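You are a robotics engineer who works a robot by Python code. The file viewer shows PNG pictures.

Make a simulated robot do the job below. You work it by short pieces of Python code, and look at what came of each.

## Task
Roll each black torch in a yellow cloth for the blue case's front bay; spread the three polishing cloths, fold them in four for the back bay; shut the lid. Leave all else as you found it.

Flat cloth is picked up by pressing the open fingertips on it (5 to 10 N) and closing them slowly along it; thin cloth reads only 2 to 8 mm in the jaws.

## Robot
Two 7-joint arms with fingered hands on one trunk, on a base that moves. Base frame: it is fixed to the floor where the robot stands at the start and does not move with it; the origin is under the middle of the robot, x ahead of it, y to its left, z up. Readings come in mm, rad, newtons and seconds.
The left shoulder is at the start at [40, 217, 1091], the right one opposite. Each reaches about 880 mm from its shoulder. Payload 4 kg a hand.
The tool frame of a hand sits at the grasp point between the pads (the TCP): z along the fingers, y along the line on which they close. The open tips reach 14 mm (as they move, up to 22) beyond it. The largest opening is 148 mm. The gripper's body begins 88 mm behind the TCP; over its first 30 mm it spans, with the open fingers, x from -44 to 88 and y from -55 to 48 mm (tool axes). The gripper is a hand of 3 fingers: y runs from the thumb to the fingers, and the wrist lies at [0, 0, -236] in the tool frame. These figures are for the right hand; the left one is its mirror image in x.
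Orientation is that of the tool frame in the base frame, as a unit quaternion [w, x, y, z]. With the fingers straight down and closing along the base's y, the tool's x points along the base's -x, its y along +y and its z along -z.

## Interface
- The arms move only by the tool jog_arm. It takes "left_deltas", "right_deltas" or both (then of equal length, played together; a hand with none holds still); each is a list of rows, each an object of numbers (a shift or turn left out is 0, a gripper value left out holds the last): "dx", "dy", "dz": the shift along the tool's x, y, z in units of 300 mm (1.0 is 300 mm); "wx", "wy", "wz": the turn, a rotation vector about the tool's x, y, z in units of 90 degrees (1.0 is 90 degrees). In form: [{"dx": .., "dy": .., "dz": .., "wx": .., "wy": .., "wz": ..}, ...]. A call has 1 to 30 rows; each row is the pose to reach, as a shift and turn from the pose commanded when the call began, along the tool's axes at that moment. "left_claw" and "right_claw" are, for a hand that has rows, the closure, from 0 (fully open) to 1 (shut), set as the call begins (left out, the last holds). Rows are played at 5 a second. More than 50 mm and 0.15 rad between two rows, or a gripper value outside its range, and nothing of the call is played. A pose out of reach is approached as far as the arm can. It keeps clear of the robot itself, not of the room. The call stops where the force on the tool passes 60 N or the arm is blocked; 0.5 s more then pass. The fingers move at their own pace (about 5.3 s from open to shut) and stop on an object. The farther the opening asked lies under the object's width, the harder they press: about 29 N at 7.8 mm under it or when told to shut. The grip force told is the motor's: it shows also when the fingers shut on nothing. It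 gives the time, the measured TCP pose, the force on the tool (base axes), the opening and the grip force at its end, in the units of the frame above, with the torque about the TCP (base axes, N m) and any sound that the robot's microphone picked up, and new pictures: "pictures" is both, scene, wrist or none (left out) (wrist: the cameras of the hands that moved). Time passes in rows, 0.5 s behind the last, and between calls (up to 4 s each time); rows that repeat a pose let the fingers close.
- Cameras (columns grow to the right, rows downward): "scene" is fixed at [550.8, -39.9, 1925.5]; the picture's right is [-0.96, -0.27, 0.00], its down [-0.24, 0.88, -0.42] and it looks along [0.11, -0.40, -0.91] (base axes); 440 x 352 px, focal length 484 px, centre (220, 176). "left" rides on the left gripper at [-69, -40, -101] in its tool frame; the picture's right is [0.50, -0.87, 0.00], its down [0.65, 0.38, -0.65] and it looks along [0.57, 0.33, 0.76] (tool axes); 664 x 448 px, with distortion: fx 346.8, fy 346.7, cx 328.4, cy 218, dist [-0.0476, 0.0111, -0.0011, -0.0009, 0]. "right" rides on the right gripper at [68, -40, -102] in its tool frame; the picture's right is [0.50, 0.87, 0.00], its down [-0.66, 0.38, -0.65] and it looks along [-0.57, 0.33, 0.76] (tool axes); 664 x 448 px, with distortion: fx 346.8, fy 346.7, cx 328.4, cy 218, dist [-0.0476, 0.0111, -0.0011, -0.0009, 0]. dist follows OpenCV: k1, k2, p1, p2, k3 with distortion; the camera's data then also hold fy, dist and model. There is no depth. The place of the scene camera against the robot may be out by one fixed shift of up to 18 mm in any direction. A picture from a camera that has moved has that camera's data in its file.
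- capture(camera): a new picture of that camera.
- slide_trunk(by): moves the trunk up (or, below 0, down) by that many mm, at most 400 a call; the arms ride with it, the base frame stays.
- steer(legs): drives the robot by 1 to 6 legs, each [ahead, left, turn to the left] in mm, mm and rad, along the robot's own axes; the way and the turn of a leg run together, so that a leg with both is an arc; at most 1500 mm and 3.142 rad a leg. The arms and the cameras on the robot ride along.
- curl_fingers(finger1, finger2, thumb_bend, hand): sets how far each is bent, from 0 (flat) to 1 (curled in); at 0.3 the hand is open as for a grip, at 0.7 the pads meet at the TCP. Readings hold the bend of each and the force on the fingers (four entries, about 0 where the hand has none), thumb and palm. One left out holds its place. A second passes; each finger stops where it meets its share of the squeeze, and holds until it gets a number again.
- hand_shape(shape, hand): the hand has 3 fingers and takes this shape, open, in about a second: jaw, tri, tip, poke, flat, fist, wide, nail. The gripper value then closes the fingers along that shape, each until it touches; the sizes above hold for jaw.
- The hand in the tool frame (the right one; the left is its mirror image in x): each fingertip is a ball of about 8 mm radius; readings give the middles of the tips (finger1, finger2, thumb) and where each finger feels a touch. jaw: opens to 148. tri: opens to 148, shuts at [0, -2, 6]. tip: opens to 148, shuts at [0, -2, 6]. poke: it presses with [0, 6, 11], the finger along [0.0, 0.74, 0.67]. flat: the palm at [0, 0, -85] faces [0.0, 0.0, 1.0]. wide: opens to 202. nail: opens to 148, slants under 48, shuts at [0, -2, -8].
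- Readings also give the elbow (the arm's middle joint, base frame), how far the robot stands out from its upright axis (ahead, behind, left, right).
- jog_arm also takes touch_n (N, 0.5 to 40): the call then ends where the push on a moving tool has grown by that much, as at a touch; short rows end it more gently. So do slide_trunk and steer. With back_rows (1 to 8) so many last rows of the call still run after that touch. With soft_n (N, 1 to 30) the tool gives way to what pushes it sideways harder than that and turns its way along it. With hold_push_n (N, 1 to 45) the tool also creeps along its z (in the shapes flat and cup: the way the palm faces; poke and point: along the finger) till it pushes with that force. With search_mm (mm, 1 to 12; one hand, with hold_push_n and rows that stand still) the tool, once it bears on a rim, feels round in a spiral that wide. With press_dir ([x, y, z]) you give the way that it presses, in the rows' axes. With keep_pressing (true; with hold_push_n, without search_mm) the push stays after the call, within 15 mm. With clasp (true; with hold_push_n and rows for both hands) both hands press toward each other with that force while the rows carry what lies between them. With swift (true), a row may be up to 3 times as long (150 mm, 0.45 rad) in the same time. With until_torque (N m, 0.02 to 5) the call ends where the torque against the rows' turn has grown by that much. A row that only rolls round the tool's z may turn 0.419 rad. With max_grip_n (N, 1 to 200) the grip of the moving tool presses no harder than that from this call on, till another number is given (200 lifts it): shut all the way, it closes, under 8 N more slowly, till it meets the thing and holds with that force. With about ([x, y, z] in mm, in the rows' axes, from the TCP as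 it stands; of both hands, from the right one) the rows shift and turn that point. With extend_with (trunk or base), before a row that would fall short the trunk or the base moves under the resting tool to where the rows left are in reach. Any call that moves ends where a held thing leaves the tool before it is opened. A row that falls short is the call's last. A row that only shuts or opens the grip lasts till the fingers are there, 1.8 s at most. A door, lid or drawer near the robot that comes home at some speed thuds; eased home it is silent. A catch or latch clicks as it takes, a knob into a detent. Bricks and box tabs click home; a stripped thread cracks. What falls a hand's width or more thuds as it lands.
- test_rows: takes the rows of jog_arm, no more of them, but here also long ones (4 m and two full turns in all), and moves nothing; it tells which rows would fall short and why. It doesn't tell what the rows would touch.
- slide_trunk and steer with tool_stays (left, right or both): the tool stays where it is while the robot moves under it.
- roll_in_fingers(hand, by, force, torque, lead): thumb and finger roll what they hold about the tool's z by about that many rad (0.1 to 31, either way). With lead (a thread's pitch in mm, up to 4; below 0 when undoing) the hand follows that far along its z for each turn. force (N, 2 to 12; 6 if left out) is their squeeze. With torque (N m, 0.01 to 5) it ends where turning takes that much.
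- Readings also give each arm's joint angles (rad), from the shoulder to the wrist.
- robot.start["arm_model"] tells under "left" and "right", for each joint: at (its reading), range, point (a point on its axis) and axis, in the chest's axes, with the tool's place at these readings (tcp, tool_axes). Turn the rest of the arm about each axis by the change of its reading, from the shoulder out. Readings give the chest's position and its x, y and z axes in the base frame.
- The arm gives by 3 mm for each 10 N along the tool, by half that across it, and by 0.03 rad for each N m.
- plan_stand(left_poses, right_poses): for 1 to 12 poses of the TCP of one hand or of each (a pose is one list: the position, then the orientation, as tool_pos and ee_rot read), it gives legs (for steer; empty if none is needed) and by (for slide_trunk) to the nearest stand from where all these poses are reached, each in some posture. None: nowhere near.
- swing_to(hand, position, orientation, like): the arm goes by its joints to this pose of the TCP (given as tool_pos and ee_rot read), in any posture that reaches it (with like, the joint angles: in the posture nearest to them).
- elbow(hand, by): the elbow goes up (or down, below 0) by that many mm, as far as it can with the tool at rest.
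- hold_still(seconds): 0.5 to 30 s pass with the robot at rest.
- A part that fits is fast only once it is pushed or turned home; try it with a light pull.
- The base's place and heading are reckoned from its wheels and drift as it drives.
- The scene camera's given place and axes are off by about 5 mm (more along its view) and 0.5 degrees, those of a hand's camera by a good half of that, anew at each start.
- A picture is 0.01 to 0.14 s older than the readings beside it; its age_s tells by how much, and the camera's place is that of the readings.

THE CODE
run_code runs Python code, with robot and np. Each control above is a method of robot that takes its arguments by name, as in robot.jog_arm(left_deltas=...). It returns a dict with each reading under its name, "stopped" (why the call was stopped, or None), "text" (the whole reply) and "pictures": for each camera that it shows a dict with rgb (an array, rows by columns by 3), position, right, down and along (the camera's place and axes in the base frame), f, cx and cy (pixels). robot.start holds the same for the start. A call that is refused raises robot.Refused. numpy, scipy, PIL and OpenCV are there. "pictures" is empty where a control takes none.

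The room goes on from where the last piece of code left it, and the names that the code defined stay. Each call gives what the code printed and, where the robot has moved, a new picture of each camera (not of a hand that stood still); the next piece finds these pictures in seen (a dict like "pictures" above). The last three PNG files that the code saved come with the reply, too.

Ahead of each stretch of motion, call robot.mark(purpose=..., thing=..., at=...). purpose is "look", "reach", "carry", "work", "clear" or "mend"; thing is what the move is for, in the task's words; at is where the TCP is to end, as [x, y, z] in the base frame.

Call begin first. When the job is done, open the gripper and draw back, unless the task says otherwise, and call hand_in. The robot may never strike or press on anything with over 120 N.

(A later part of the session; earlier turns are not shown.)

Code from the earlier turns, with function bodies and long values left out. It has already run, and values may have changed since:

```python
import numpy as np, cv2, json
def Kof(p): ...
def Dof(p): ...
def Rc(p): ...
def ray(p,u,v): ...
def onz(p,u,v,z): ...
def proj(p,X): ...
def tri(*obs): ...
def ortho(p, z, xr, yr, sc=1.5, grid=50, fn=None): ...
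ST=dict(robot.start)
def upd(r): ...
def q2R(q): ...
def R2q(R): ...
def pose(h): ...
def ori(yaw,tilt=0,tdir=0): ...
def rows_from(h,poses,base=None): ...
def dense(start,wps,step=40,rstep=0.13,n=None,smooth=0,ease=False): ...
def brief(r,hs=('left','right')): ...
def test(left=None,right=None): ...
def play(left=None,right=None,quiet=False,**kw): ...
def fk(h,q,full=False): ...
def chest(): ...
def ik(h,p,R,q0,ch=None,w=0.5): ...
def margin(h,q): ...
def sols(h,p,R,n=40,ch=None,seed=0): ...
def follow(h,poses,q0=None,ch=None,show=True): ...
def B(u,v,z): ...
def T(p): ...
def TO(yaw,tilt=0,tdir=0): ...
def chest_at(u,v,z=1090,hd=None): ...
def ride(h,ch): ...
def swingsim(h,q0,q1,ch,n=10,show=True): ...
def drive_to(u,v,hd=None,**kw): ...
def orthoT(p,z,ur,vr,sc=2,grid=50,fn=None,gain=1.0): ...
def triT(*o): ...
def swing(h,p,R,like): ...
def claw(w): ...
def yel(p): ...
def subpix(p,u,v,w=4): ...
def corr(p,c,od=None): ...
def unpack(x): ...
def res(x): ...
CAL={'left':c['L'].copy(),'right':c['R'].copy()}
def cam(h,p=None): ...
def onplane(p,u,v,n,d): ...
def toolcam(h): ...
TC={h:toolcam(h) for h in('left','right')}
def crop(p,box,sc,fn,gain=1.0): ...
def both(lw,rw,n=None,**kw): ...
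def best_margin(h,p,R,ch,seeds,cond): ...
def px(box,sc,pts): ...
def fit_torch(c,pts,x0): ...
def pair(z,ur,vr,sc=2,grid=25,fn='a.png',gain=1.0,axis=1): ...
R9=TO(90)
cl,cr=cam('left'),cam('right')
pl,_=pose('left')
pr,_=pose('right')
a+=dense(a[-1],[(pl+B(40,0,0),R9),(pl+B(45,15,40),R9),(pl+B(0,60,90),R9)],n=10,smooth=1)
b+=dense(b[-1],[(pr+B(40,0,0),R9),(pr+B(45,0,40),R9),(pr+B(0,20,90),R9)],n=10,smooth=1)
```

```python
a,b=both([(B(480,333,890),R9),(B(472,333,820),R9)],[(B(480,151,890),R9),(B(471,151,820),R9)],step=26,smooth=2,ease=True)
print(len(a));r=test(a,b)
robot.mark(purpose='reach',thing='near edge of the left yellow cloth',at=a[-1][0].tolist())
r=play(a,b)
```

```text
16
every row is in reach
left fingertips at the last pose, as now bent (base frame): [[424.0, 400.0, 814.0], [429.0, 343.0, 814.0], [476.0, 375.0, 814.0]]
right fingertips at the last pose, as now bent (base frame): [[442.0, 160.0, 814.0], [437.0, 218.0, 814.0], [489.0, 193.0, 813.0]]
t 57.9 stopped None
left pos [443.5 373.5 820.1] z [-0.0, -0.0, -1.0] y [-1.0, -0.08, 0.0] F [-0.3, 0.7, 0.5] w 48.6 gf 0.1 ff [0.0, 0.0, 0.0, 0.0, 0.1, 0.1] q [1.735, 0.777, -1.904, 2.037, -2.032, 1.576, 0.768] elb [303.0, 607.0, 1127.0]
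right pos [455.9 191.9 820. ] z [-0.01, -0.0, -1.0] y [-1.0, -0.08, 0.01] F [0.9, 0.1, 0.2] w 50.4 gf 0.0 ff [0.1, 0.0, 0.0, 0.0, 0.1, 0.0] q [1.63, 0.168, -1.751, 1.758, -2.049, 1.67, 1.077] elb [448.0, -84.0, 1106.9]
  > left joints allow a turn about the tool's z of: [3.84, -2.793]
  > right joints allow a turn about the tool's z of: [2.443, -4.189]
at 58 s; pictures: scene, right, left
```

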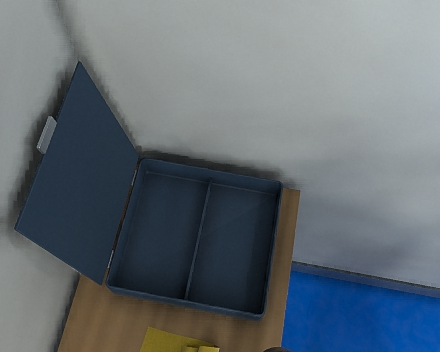

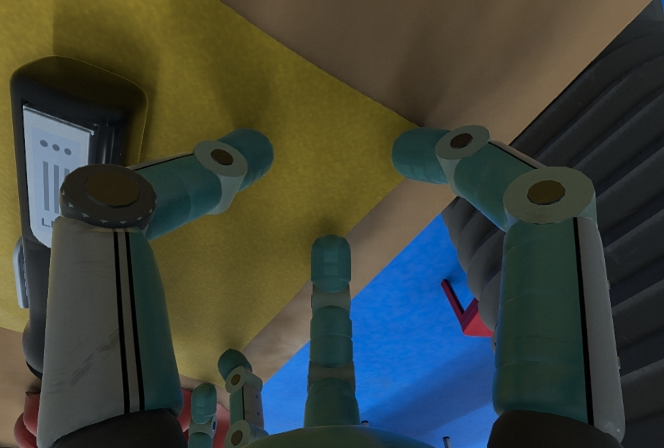

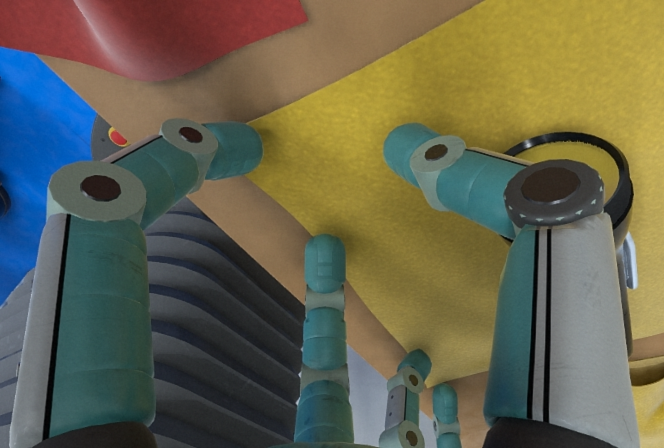

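```python
print('tail',T(onz(cam('right'),55,151,833)),'lens',T(onz(cam('left'),570,185,823)))
r=play([pose('left')]*6,[pose('right')]*6,hold_push_n=7,quiet=True)
pl,Rl=pose('left');pr,Rr=pose('right')
a,b=both([(pl+B(25,-13,0),Rl)],[(pr+B(25,13,0),Rr)],n=9)
a+=[a[-1]]*3;b+=[b[-1]]*3
r=play(a,b,hold_push_n=7,left_claw=1.0,right_claw=1.0)
print(ST['left_fingertips'],ST['right_fingertips'])
```

```text
tail [555.9 167.5 833. ] lens [553.1 298.4 823. ]
t 62.3 stopped None
left pos [470.4 360.3 815.9] z [0.0, -0.01, -1.0] y [-1.0, -0.07, -0.0] F [0.2, -2.6, 6.0] w 0.0 gf 29.1 ff [0.0, 0.1, 0.0, 0.0, 0.0, 0.0] q [1.71, 0.71, -1.89, 1.929, -2.014, 1.566, 0.73] elb [320.0, 589.0, 1123.0]
right pos [480.6 208.4 815.5] z [-0.0, 0.0, -1.0] y [-1.0, -0.09, 0.0] F [0.6, 3.3, 6.2] w 0.0 gf 28.9 ff [0.0, 0.0, 0.0, 0.0, 0.1, 0.1] q [1.62, 0.12, -1.758, 1.62, -2.03, 1.656, 0.99] elb [448.0, -67.1, 1103.0]
  > left joints allow a turn about the tool's z of: [3.84, -2.793]
  > right joints allow a turn about the tool's z of: [2.443, -4.014]
[[-9.8, 8.8, 5.8], [11.1, 8.6, 5.2], [-0.3, -2.2, 6.6]] [[7.0, 8.6, 5.5], [-10.5, 6.6, 5.0], [0.5, -3.5, 6.3]]
at 62 s; pictures: scene, right, left
```

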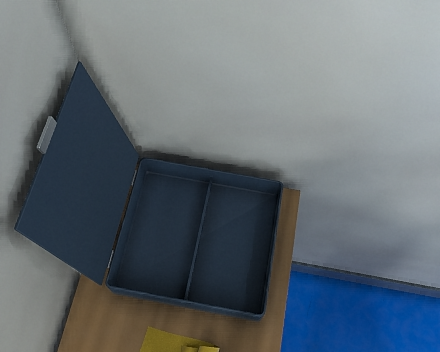

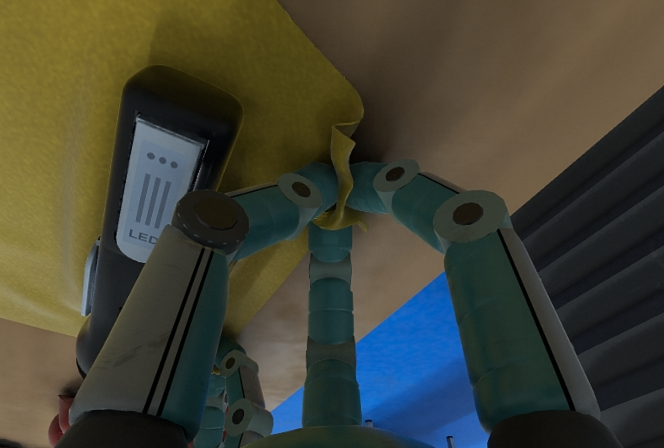

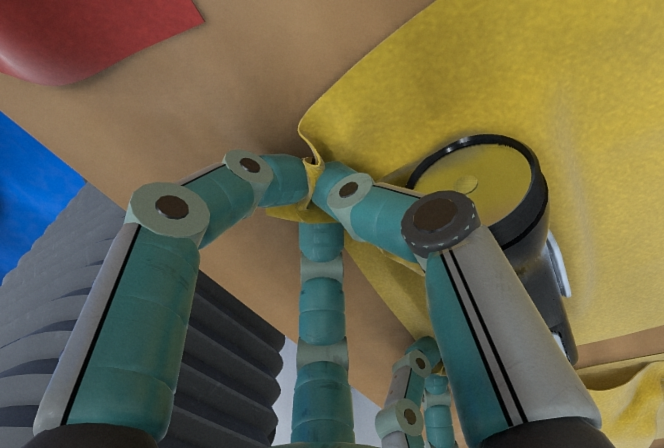

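```python
rw=[(B(u,166,z+14),R9) for u,z in((499,820),(511,843),(532,856),(556,856),(580,847),(598,841))]
lw=[(B(u,318,z+14),R9) for u,z in((499,822),(510,846),(530,860),(552,860),(574,853),(594,845))]
a,b=both(lw,rw,n=15,smooth=1)
robot.mark(purpose='work',thing='fold the yellow cloth over the torch',at=a[-1][0].tolist())
r=play(a,b)
pl,_=pose('left');pr,_=pose('right')
a,b=both([(pl+B(8,0,0),R9)],[(pr+B(8,0,0),R9)],n=5)
a+=dense(a[-1],[(pl+B(40,0,0),R9),(pl+B(45,10,40),R9)],n=5,smooth=1);a+=dense(a[-1],[(B(640,450,960),TO(125))],n=7,ease=True)
b+=dense(b[-1],[(pr+B(40,0,0),R9),(pr+B(42,-10,40),R9)],n=5,smooth=1);b+=dense(b[-1],[(B(600,20,1000),R9)],n=7,ease=True)
r=test(a,b)
robot.mark(purpose='clear',thing='yellow cloth flap',at=a[-1][0].tolist())
r=play(a,b,left_claw=claw(50),right_claw=claw(50))
```

```text
t 65.8 stopped None
left pos [563.8 368.2 858.2] z [-0.01, 0.0, -1.0] y [-1.0, -0.09, 0.01] F [-0.5, -2.2, 1.9] w 0.0 gf 29.1 ff [0.0, 0.2, 0.0, 0.1, 0.0, 0.0] q [1.766, 0.56, -1.881, 1.503, -1.888, 1.656, 0.401] elb [350.0, 545.0, 1145.0]
right pos [580.8 215.6 852.5] z [-0.01, -0.01, -1.0] y [-1.0, -0.08, 0.01] F [-0.1, 2.4, 1.2] w 0.0 gf 29.4 ff [0.0, 0.0, 0.0, 0.0, 0.0, 0.0] q [1.684, 0.01, -1.789, 1.124, -1.902, 1.721, 0.562] elb [442.0, -27.0, 1126.0]
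  > left joints allow a turn about the tool's z of: [3.316, -3.142]
  > right joints allow a turn about the tool's z of: [2.793, -3.491]
every row is in reach
left fingertips at the last pose, as now bent (base frame): [[585.0, 505.0, 953.0], [600.0, 490.0, 953.0], [600.0, 505.0, 953.0]]
right fingertips at the last pose, as now bent (base frame): [[588.0, 61.0, 993.0], [589.0, 77.0, 994.0], [600.0, 68.0, 993.0]]
t 70.6 stopped None
left pos [599.1 503.  958.9] z [0.0, -0.0, -1.0] y [-0.77, -0.64, -0.0] F [-0.2, 0.2, 0.0] w 51.2 gf 0.1 ff [0.0, 0.0, 0.0, 0.1, 0.0, 0.1] q [1.937, 0.641, -1.95, 1.126, -1.852, 1.89, 0.433] elb [321.0, 568.0, 1191.0]
right pos [595.2  68.2 998.8] z [0.0, 0.0, -1.0] y [-1.0, -0.08, -0.0] F [0.5, -0.3, 0.1] w 51.5 gf 0.1 ff [0.0, 0.0, 0.0, 0.0, 0.0, 0.1] q [1.977, 0.351, -1.81, 1.318, -1.806, 1.918, 0.305] elb [416.0, -153.0, 1224.0]
  > left joints allow a turn about the tool's z of: [3.316, -2.618]
  > right joints allow a turn about the tool's z of: [2.793, -3.316]
at 71 s; pictures: scene, right, left
```

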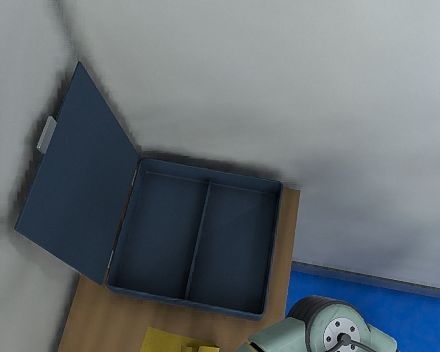

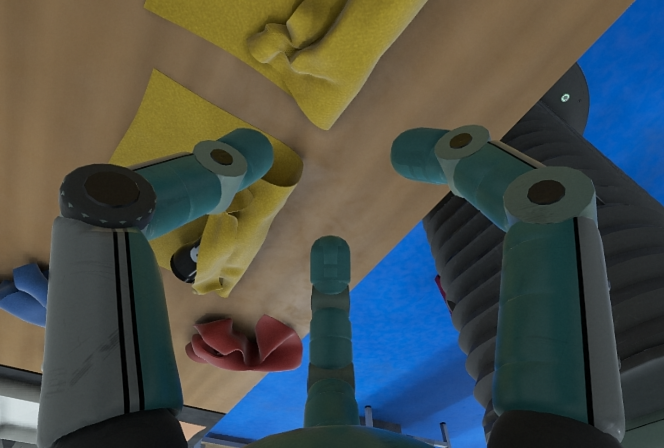

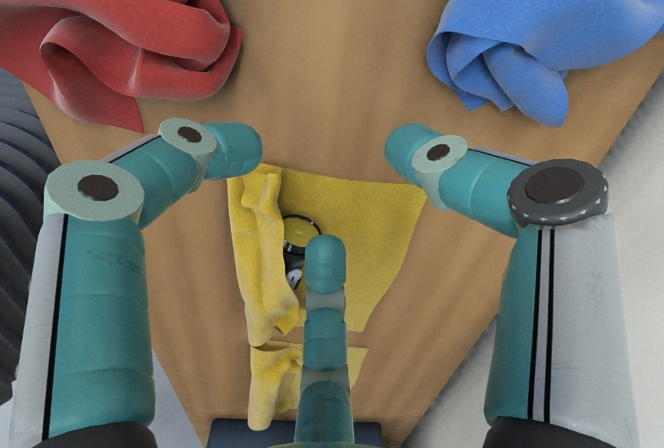

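```python
crop(seen['left'],(200,140,440,370),5,'a.png',1.2)
crop(seen['right'],(100,0,400,320),3.5,'b.png',1.8)
pair(810,(500,780),(80,420),2.3,25,fn='c.png',gain=1.3)
```

```text
at 71 s; pictures: a.png, b.png, c.png
```

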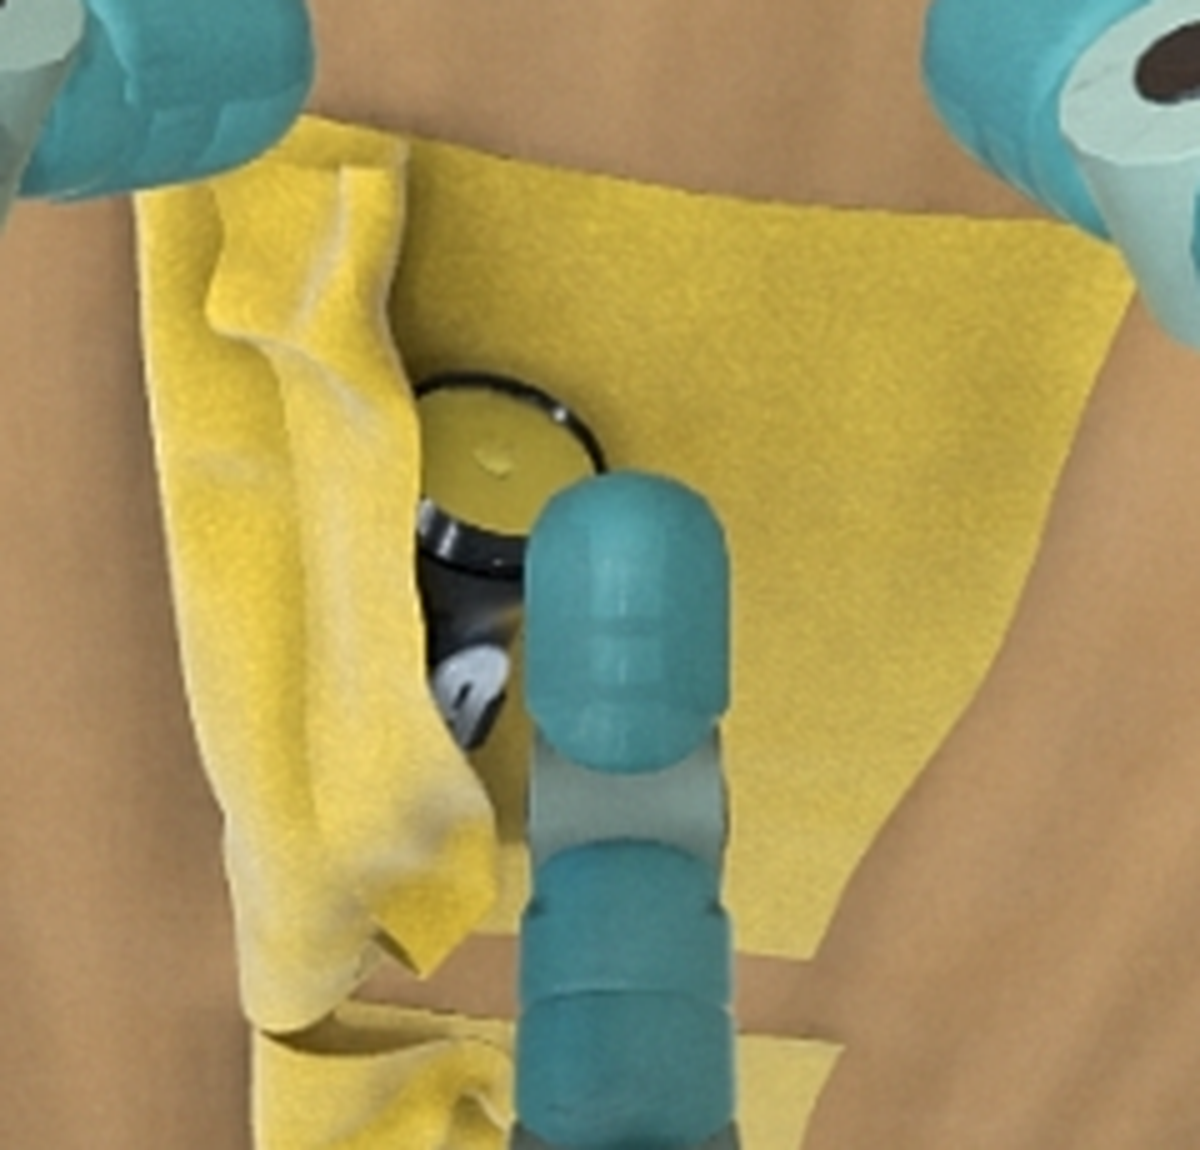

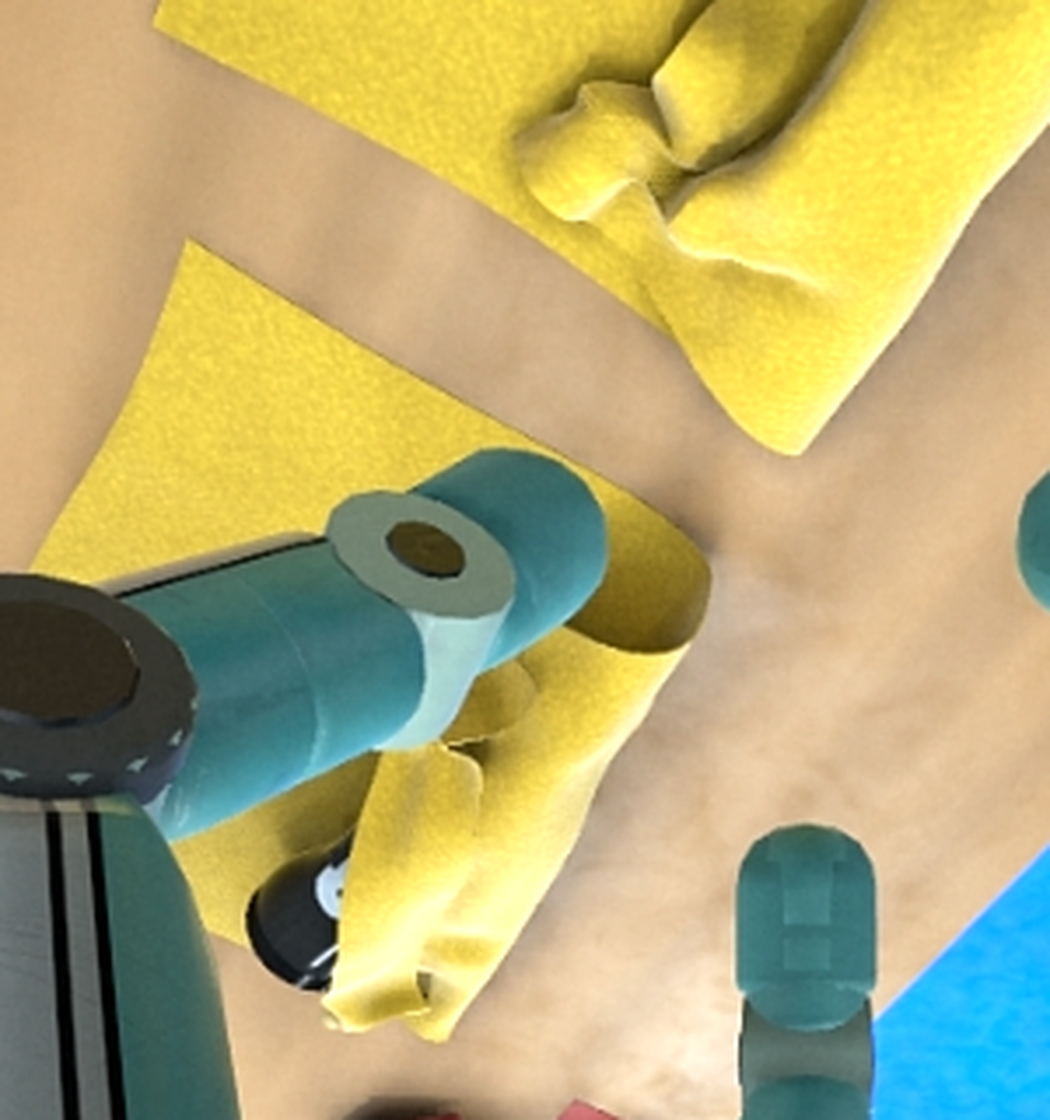

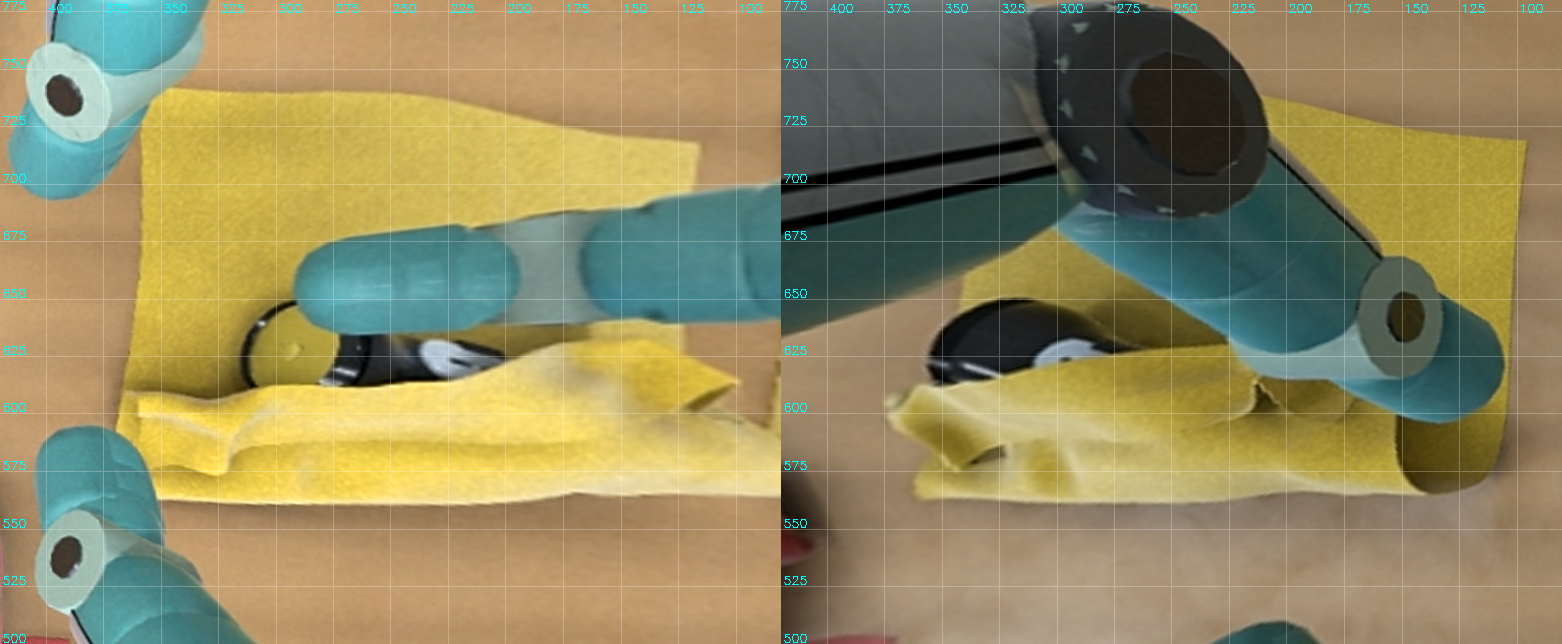

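```python
q0=np.array(ST['right_joint angles']);ch=chest()
for tg,R in(((590,-65,950),TO(87,70,-3)),((640,-65,980),TO(87,70,-3)),((600,-65,930),TO(87,60,-3))):
    for qs in([1.5,.6,-2,2.2,.6,-2,-.6],[1.8,.4,-2.3,2.2,.8,-2,-.6]):
        q,e,a,el=ik('right',B(*tg),R,qs);print(tg,np.round(q,2).tolist(),round(e,1),T(el),np.round(swingsim('right',q0,q,ch,show=False)))
q,e,a,el=ik('right',B(590,-65,950),TO(87,70,-3),[1.5,.6,-2,2.2,.6,-2,-.6]);swingsim('right',q0,q,ch)
```

```text
(590, -65, 950) [1.65, 0.78, -1.92, 2.4, 0.81, -1.95, -0.67] 0.0 [ 356.7 -322.9 1103.2] [198. 950.]
(590, -65, 950) [1.88, 0.68, -2.23, 2.4, 0.8, -1.88, -0.46] 0.0 [ 366.6 -298.5 1164.5] [191. 950.]
(640, -65, 980) [1.77, 0.75, -1.95, 2.23, 0.82, -1.71, -0.8] 0.0 [ 359.5 -315.  1138.4] [198. 980.]
(640, -65, 980) [1.99, 0.65, -2.24, 2.23, 0.79, -1.62, -0.61] 0.0 [ 362.3 -290.2 1197.6] [186. 980.]
(600, -65, 930) [1.72, 0.77, -1.92, 2.31, 0.96, -1.76, -0.8] 0.0 [ 357.  -320.9 1121.6] [198. 930.]
(600, -65, 930) [1.94, 0.68, -2.22, 2.31, 0.91, -1.63, -0.63] 0.0 [ 362.7 -297.3 1181.5] [188. 930.]
0.0 tcp [ 595.1   18.8 1001.5] z [0.01, -0.0, -1.0] elb [ 403.7 -185.1 1223.8] wr [ 593.6   19.3 1237.2] 0
0.1 tcp [590.   75.7 980.5] z [0.01, 0.26, -0.97] elb [ 403.8 -200.2 1211.1] wr [ 582.    15.  1208.1] 61
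0.2 tcp [576.4 135.2 980.5] z [-0.01, 0.53, -0.85] elb [ 402.7 -215.  1198.4] wr [ 567.4    9.9 1180. ] 120
0.3 tcp [ 565.3  183.2 1000.7] z [-0.0, 0.76, -0.65] elb [ 400.6 -229.5 1185.6] wr [ 550.1    4.2 1153.3] 167
0.4 tcp [ 566.6  209.5 1031. ] z [0.08, 0.91, -0.41] elb [ 397.5 -243.8 1173. ] wr [ 530.2   -2.1 1128.3] 195
0.5 tcp [ 583.   208.8 1056.5] z [0.24, 0.95, -0.21] elb [ 393.2 -257.9 1160.5] wr [ 507.8   -9.1 1105.4] 198
0.6 tcp [ 608.5  181.8 1064.1] z [0.46, 0.88, -0.09] elb [ 387.9 -271.6 1148.2] wr [ 483.2  -16.8 1084.8] 175
0.7 tcp [ 630.6  133.  1048.7] z [0.68, 0.73, -0.08] elb [ 381.6 -285.  1136.3] wr [ 456.7  -25.  1066.9] 129
0.8 tcp [ 637.2   69.9 1015.8] z [0.84, 0.51, -0.15] elb [ 374.2 -298.  1124.8] wr [ 428.6  -33.9 1051.8] 68
0.9 tcp [622.4   0.8 978.3] z [0.93, 0.27, -0.26] elb [ 366.  -310.6 1113.7] wr [ 399.2  -43.3 1039.6] 31
1.0 tcp [590. -65. 950.] z [0.94, 0.03, -0.34] elb [ 356.7 -322.9 1103.2] wr [ 368.8  -53.4 1030.6] 0
at 71 s; pictures: none, as the robot has not moved
```

```python
tg=B(595,-65,935);RR=TO(87,70,-3)
q,e,a,el=ik('right',tg,RR,[1.5,.6,-2,2.2,.6,-2,-.6])
robot.mark(purpose='reach',thing='first torch in its yellow cloth',at=tg.tolist())
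r=upd(robot.hand_shape(shape='flat',hand='right'));print(ST['right_fingertips'],ST['right_bend'],ST['right_gripper_width'])
r=swing('right',tg,RR,q);print(ST['right_fingertips'],ST['right_bend'])
```

```text
[[14.7, 13.6, 15.1], [-17.4, 9.0, 15.1], [0.4, 31.0, -7.9]] [0.6, 0.59, 0.77] 142.2
t 77.4 stopped None
right pos [598.1 -15.1 935.2] z [0.94, 0.03, -0.34] y [-0.34, -0.01, -0.94] F [0.1, -0.2, -1.4] w 0.0 gf 0.1 ff [0.0, 0.1, 0.1, 0.0, 0.1, 0.0] q [1.606, 0.77, -1.92, 2.382, 0.773, -1.946, -0.672] elb [383.0, -293.0, 1091.0]
[[12.4, 12.0, 15.4], [-15.3, 7.9, 15.2], [0.0, 33.6, -11.2]] [0.6, 0.61, 0.77]
at 77 s; pictures: scene, right
```

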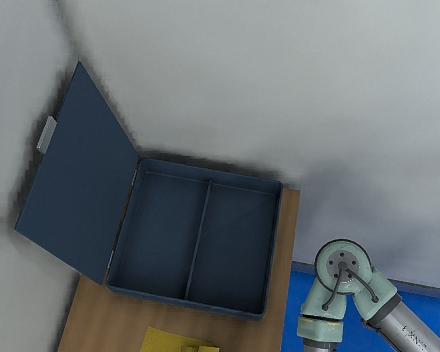

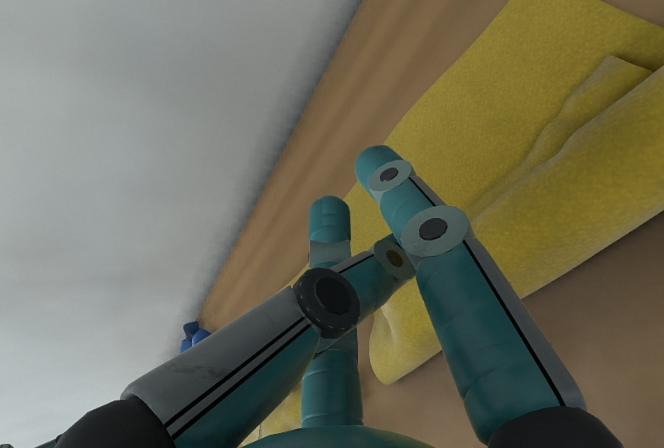

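```python
r=upd(robot.curl_fingers(thumb_bend=0.5,hand='right'));brief(r,['right']);print(ST['right_fingertips'],ST['right_bend'],ST['right_shape'])
Lw=robot.capture(camera='left')['pictures']['left'];crop(Lw,(150,200,450,448),4,'a.png',1.2)
```

```text
t 78.7 stopped None
right pos [598.  -15.2 935.2] z [0.94, 0.03, -0.34] y [-0.34, -0.01, -0.94] F [0.4, 0.2, -1.7] w 12.2 gf 0.1 ff [0.0, 0.0, 0.0, 0.0, 0.1, 0.1] q [1.606, 0.771, -1.92, 2.382, 0.773, -1.946, -0.672] elb [383.0, -293.0, 1091.0]
[[12.4, 12.0, 15.4], [-15.3, 7.9, 15.2], [0.4, -11.1, 9.0]] [0.6, 0.61, 0.75] fingers
at 79 s; pictures: scene, right, a.png
```

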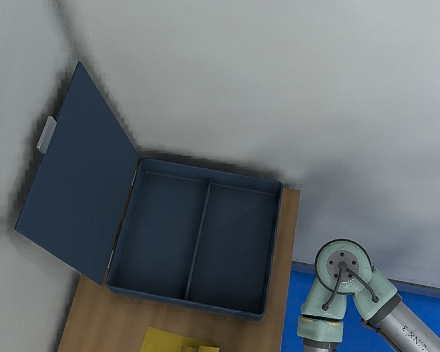

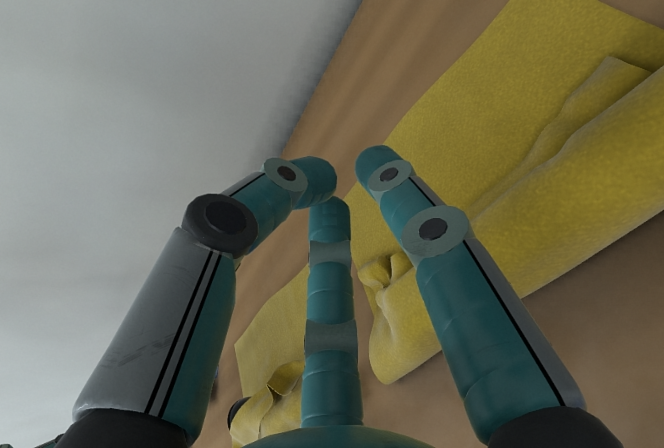

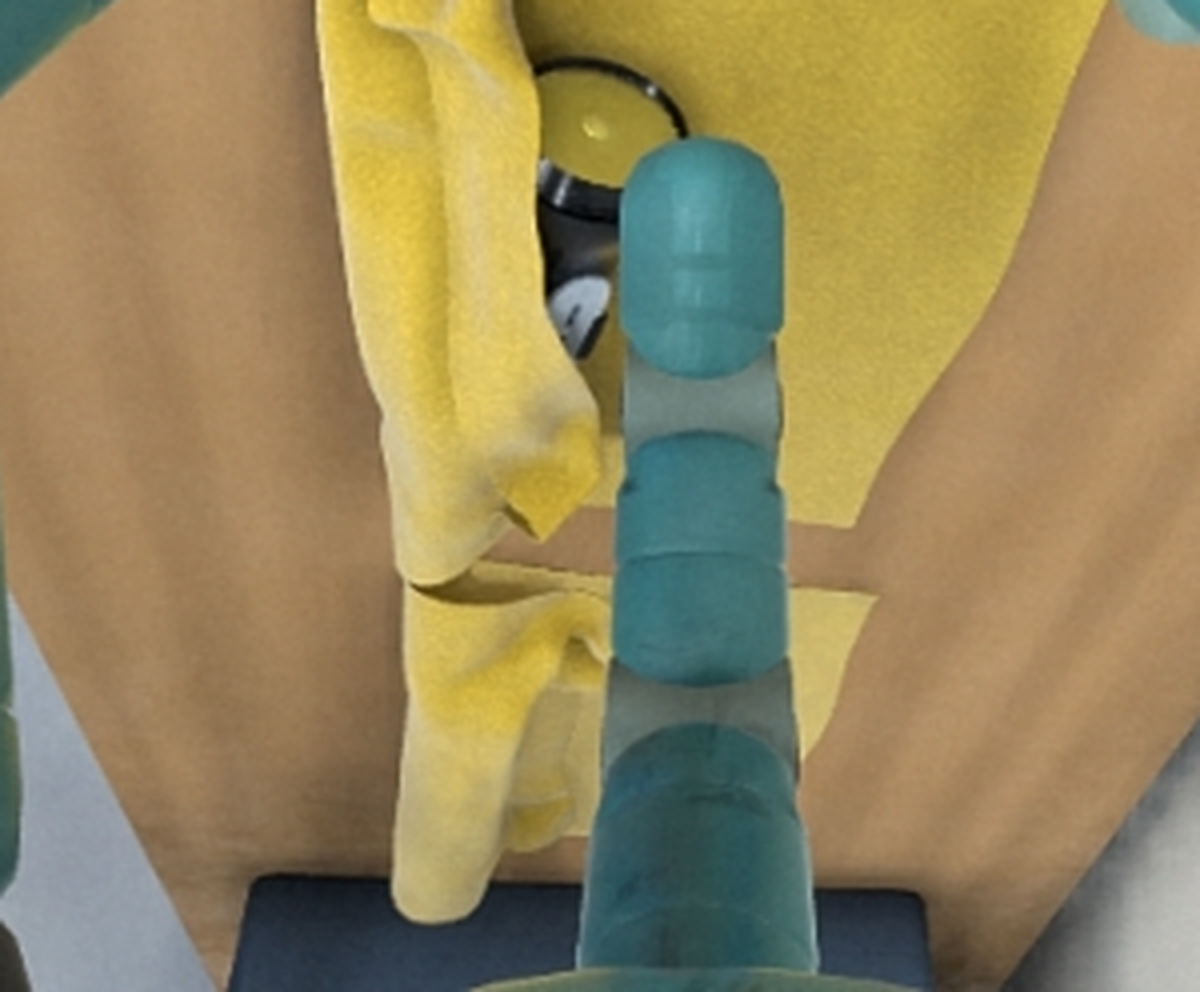

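```python
n1=np.array([.5,-.866,0])
for nm,p_ in(('j1',(432,229)),('j2',(389,174))): X=onplane(TC['right'],*p_,n1,9);print(nm,X-n1*9)
def down_in(h): return pose(h)[1].inv().apply([0,0,-1.]).tolist()
b=dense(pose('right'),[(B(585,-65,872),RR)],step=14,ease=True)
r=test(right=b)
robot.mark(purpose='reach',thing='first torch in its yellow cloth',at=B(585,-65,860).tolist())
r=play(right=b,quiet=True)
r=play(right=[pose('right')]*7,hold_push_n=4,press_dir=down_in('right'))
print(T(pose('right')[0]),ST['right_fingertips'],ST['right_ft_torque'])
Lw=robot.capture(camera='left')['pictures']['left'];crop(Lw,(150,200,450,448),4,'a.png',1.2)
```

```text
j1 [ 28.5  16.5 -41.4]
j2 [ 22.4  13.  -12.1]
every row is in reach
right fingertips at the last pose, as now bent (base frame): [[599.0, -27.0, 855.0], [600.0, 2.0, 859.0], [601.0, -14.0, 879.0]]
t 82.0 stopped None
right pos [588.8 -14.5 862.2] z [0.94, 0.03, -0.34] y [-0.34, -0.01, -0.94] F [-0.3, -1.6, 2.3] w 36.9 gf 0.5 ff [0.3, 0.0, 0.1, 0.1, 0.0, 0.0] q [1.421, 0.744, -1.986, 2.316, 0.562, -1.96, -0.611] elb [383.0, -285.0, 1036.0]
  > right joints allow a turn about the tool's z of: [5.236, -2.793]
[585.4 -64.4 862.2] [[13.4, 7.9, 14.7], [-15.3, 7.9, 15.2], [-0.3, -40.7, 4.2]] [-0.03, -0.25, 0.18]
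at 82 s; pictures: scene, right, a.png
```

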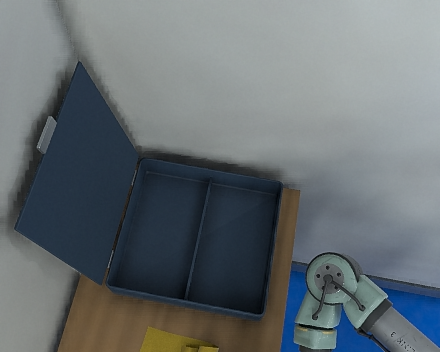

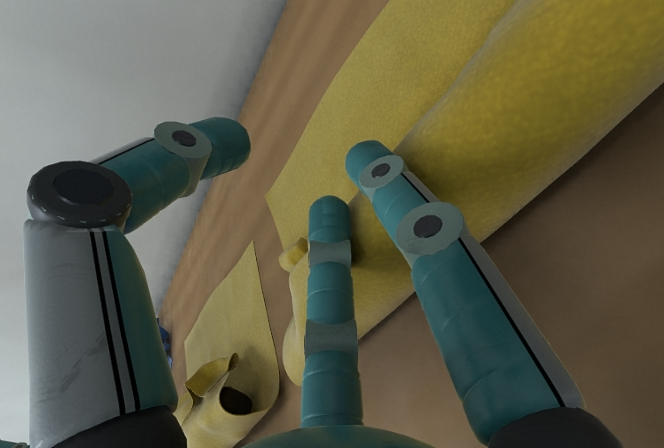

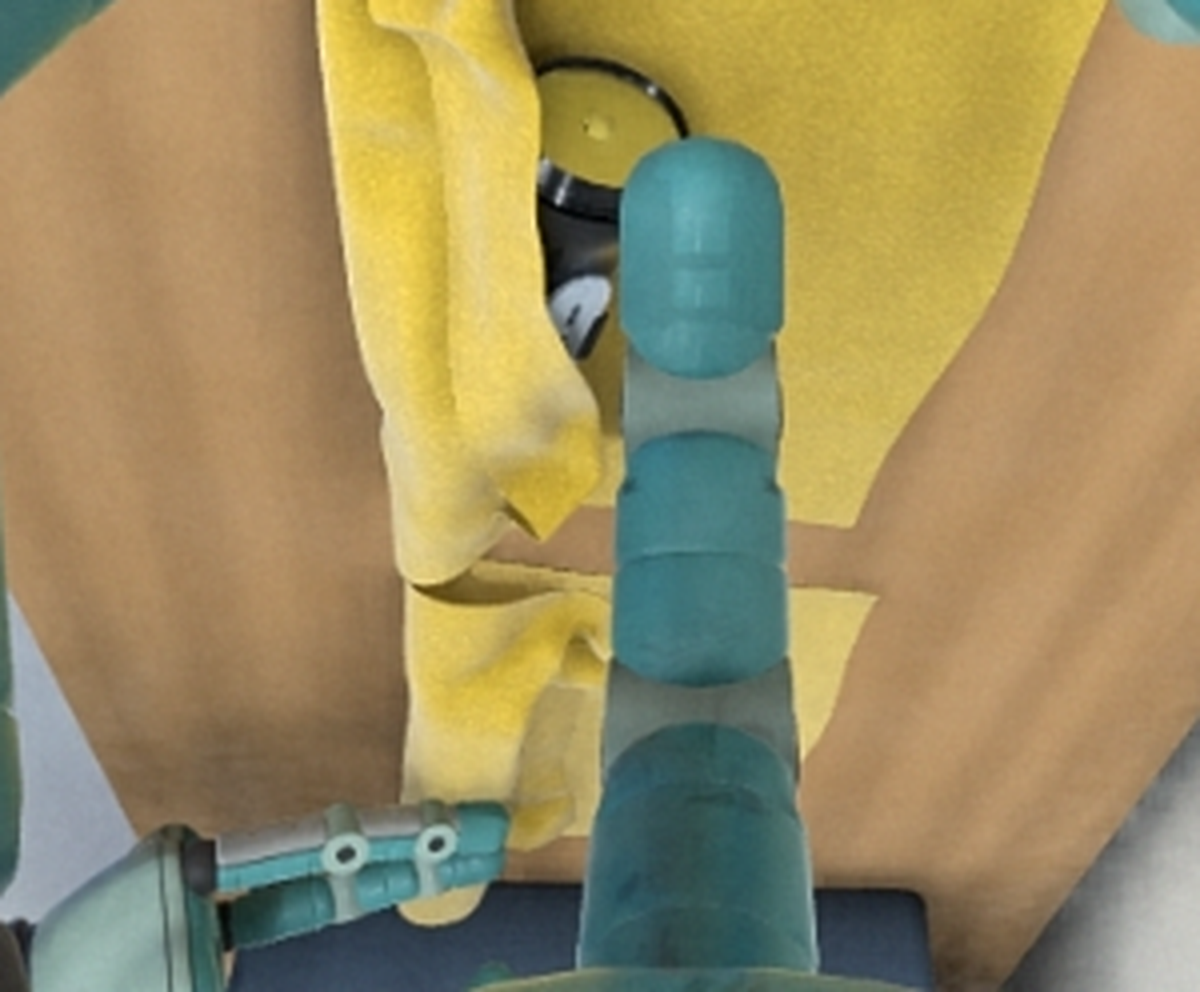

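```python
p,R=pose('right')
b=dense((p,R),[(p+B(72,0,-8),R)],n=12)
robot.mark(purpose='work',thing='roll the first torch in its yellow cloth',at=b[-1][0].tolist())
r=play(right=b,hold_push_n=4,press_dir=down_in('right'))
print(T(pose('right')[0]),ST['right_fingertips'],ST['right_ft_torque'])
def watch(box=(150,200,450,448),sc=4,fn='a.png',h='left',gain=1.2):
    p=robot.capture(camera=h)['pictures'][h];crop(p,box,sc,fn,gain);return corr(p,CAL[h])
Lw=watch()
```

```text
t 84.9 stopped None
right pos [659.8  -8.4 855.1] z [0.94, 0.03, -0.35] y [-0.35, -0.01, -0.94] F [-0.4, -0.2, -1.2] w 40.8 gf 0.1 ff [0.1, 0.0, 0.1, 0.0, 0.1, 0.0] q [1.484, 0.689, -2.0, 2.063, 0.489, -1.651, -0.728] elb [396.0, -269.0, 1053.0]
  > right joints allow a turn about the tool's z of: [5.236, -2.793]
[656.7 -64.4 855.1] [[13.0, 11.9, 14.6], [-15.0, 8.2, 14.9], [-0.3, -40.7, 4.2]] [-0.03, -0.26, 0.06]
at 85 s; pictures: scene, right, a.png
```

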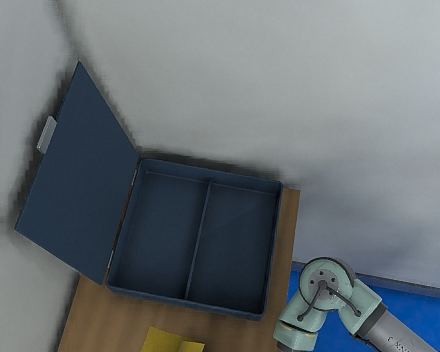

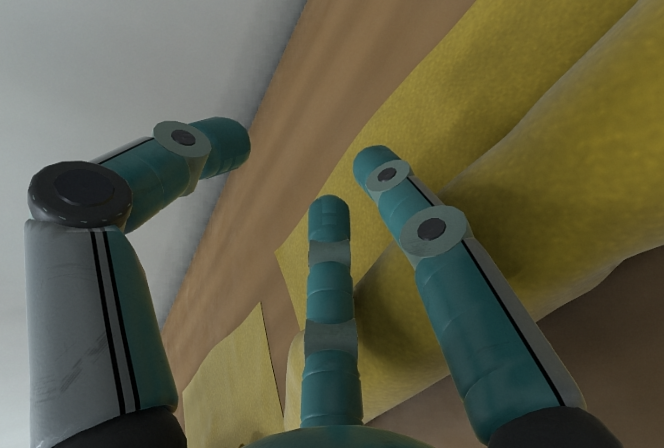

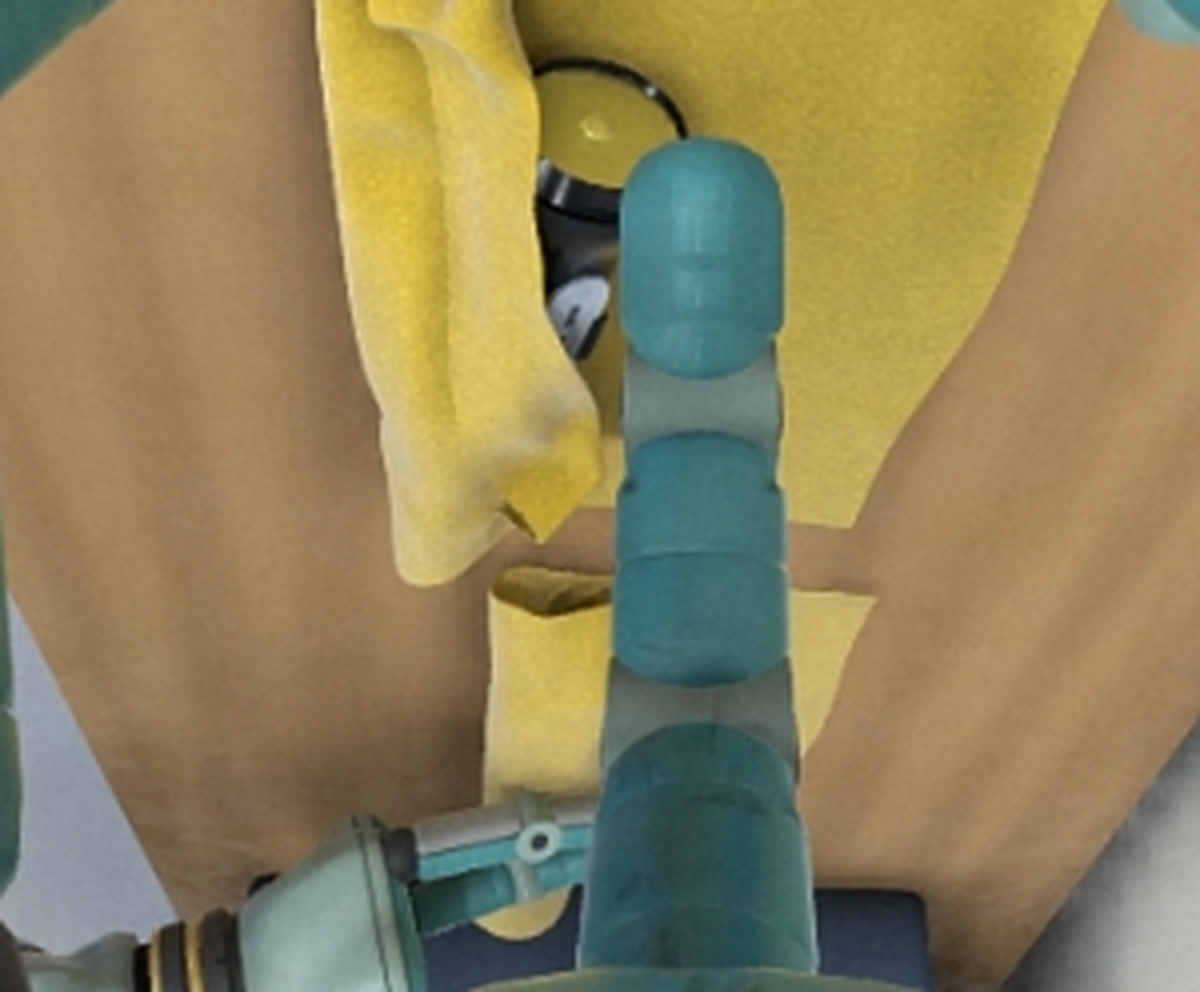

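```python
p,R=pose('right')
b=dense((p,R),[(p+B(66,0,-9),R)],n=12)
robot.mark(purpose='work',thing='roll the first torch in its yellow cloth',at=b[-1][0].tolist())
r=play(right=b,hold_push_n=4,press_dir=down_in('right'))
print(T(pose('right')[0]),ST['right_fingertips'],ST['right_ft_torque'])
Lw=watch()
```

```text
t 87.7 stopped None
right pos [724.8  -2.3 839.6] z [0.93, 0.03, -0.36] y [-0.35, -0.01, -0.93] F [-2.5, -1.2, 6.8] w 40.3 gf 0.1 ff [0.6, 0.0, 0.0, 0.1, 0.1, 0.9] q [1.492, 0.606, -2.014, 1.78, 0.428, -1.379, -0.82] elb [410.0, -242.0, 1054.0]
  > right joints allow a turn about the tool's z of: [4.887, -2.618]
[722.  -63.8 839.6] [[13.1, 10.9, 14.9], [-15.0, 8.2, 14.9], [-0.3, -40.7, 4.2]] [-0.09, 0.47, 0.14]
at 88 s; pictures: scene, right, a.png
```

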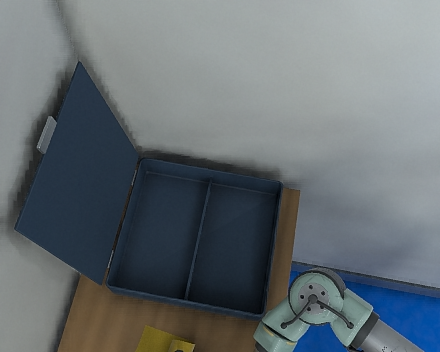

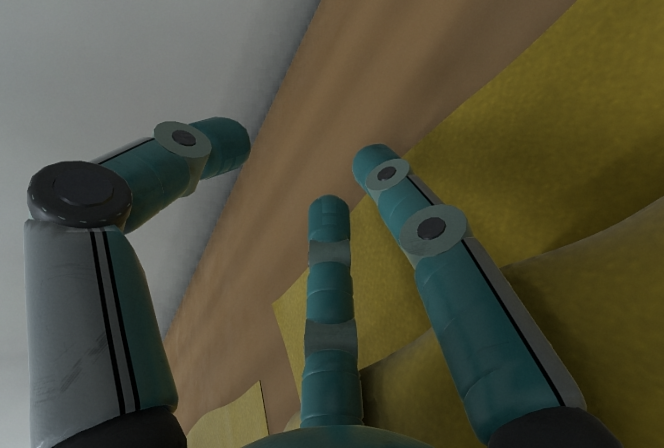

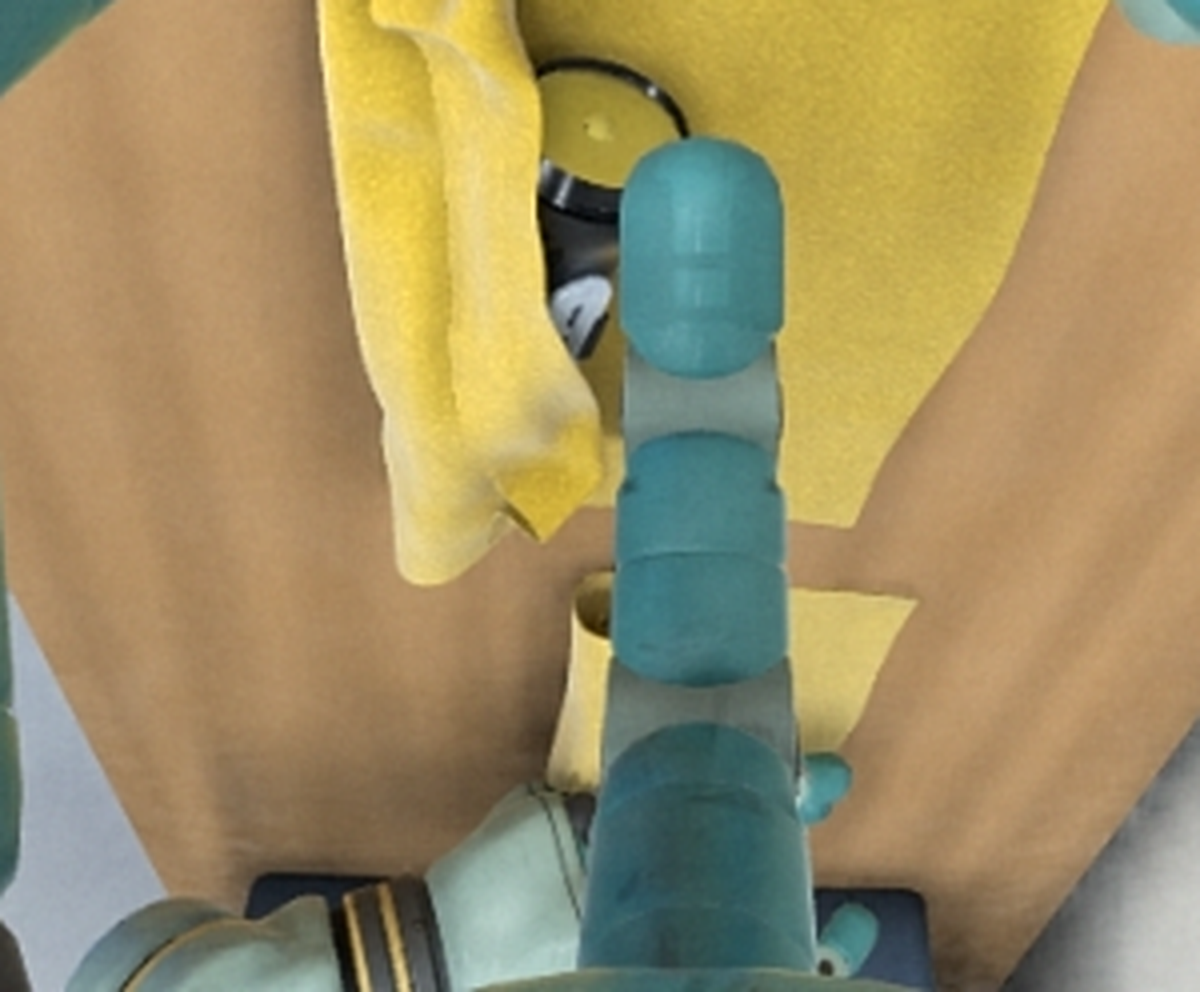

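```python
p,R=pose('right')
b=dense((p,R),[(B(716,-64,872),RR),(B(685,-64,886),RR),(B(655,-64,880),RR)],step=16,smooth=1)
robot.mark(purpose='reach',thing='first roll',at=b[-1][0].tolist())
r=play(right=b)
Lw=watch()
orthoT(cam('right',r['pictures']['right']),801,(560,820),(-230,130),2.5,25,'b.png',1.5)
```

```text
t 88.7 stopped stopped in row 3 (right hand): the held thing left the tool; the commanded pose is now the measured one
right pos [712.3  -4.4 870.3] z [0.94, 0.03, -0.33] y [-0.33, -0.01, -0.94] F [0.0, -0.1, -1.3] w 40.3 gf 0.1 ff [0.0, 0.0, 0.0, 0.0, 0.1, 0.0] q [1.527, 0.648, -1.984, 1.883, 0.466, -1.456, -0.82] elb [405.0, -255.0, 1066.0]
  > right joints allow a turn about the tool's z of: [5.061, -2.618]
  > stopped in row 3 (right hand): the held thing left the tool; the commanded pose is now the measured one
Traceback (most recent call last):
  File "code49", line 7, in <module>
    orthoT(cam('right',r['pictures']['right']),801,(560,820),(-230,130),2.5,25,'b.png',1.5)
                       ~~~~~~~~~~~~~^^^^^^^^^
KeyError: 'right'
at 89 s; pictures: scene, right, a.png
```

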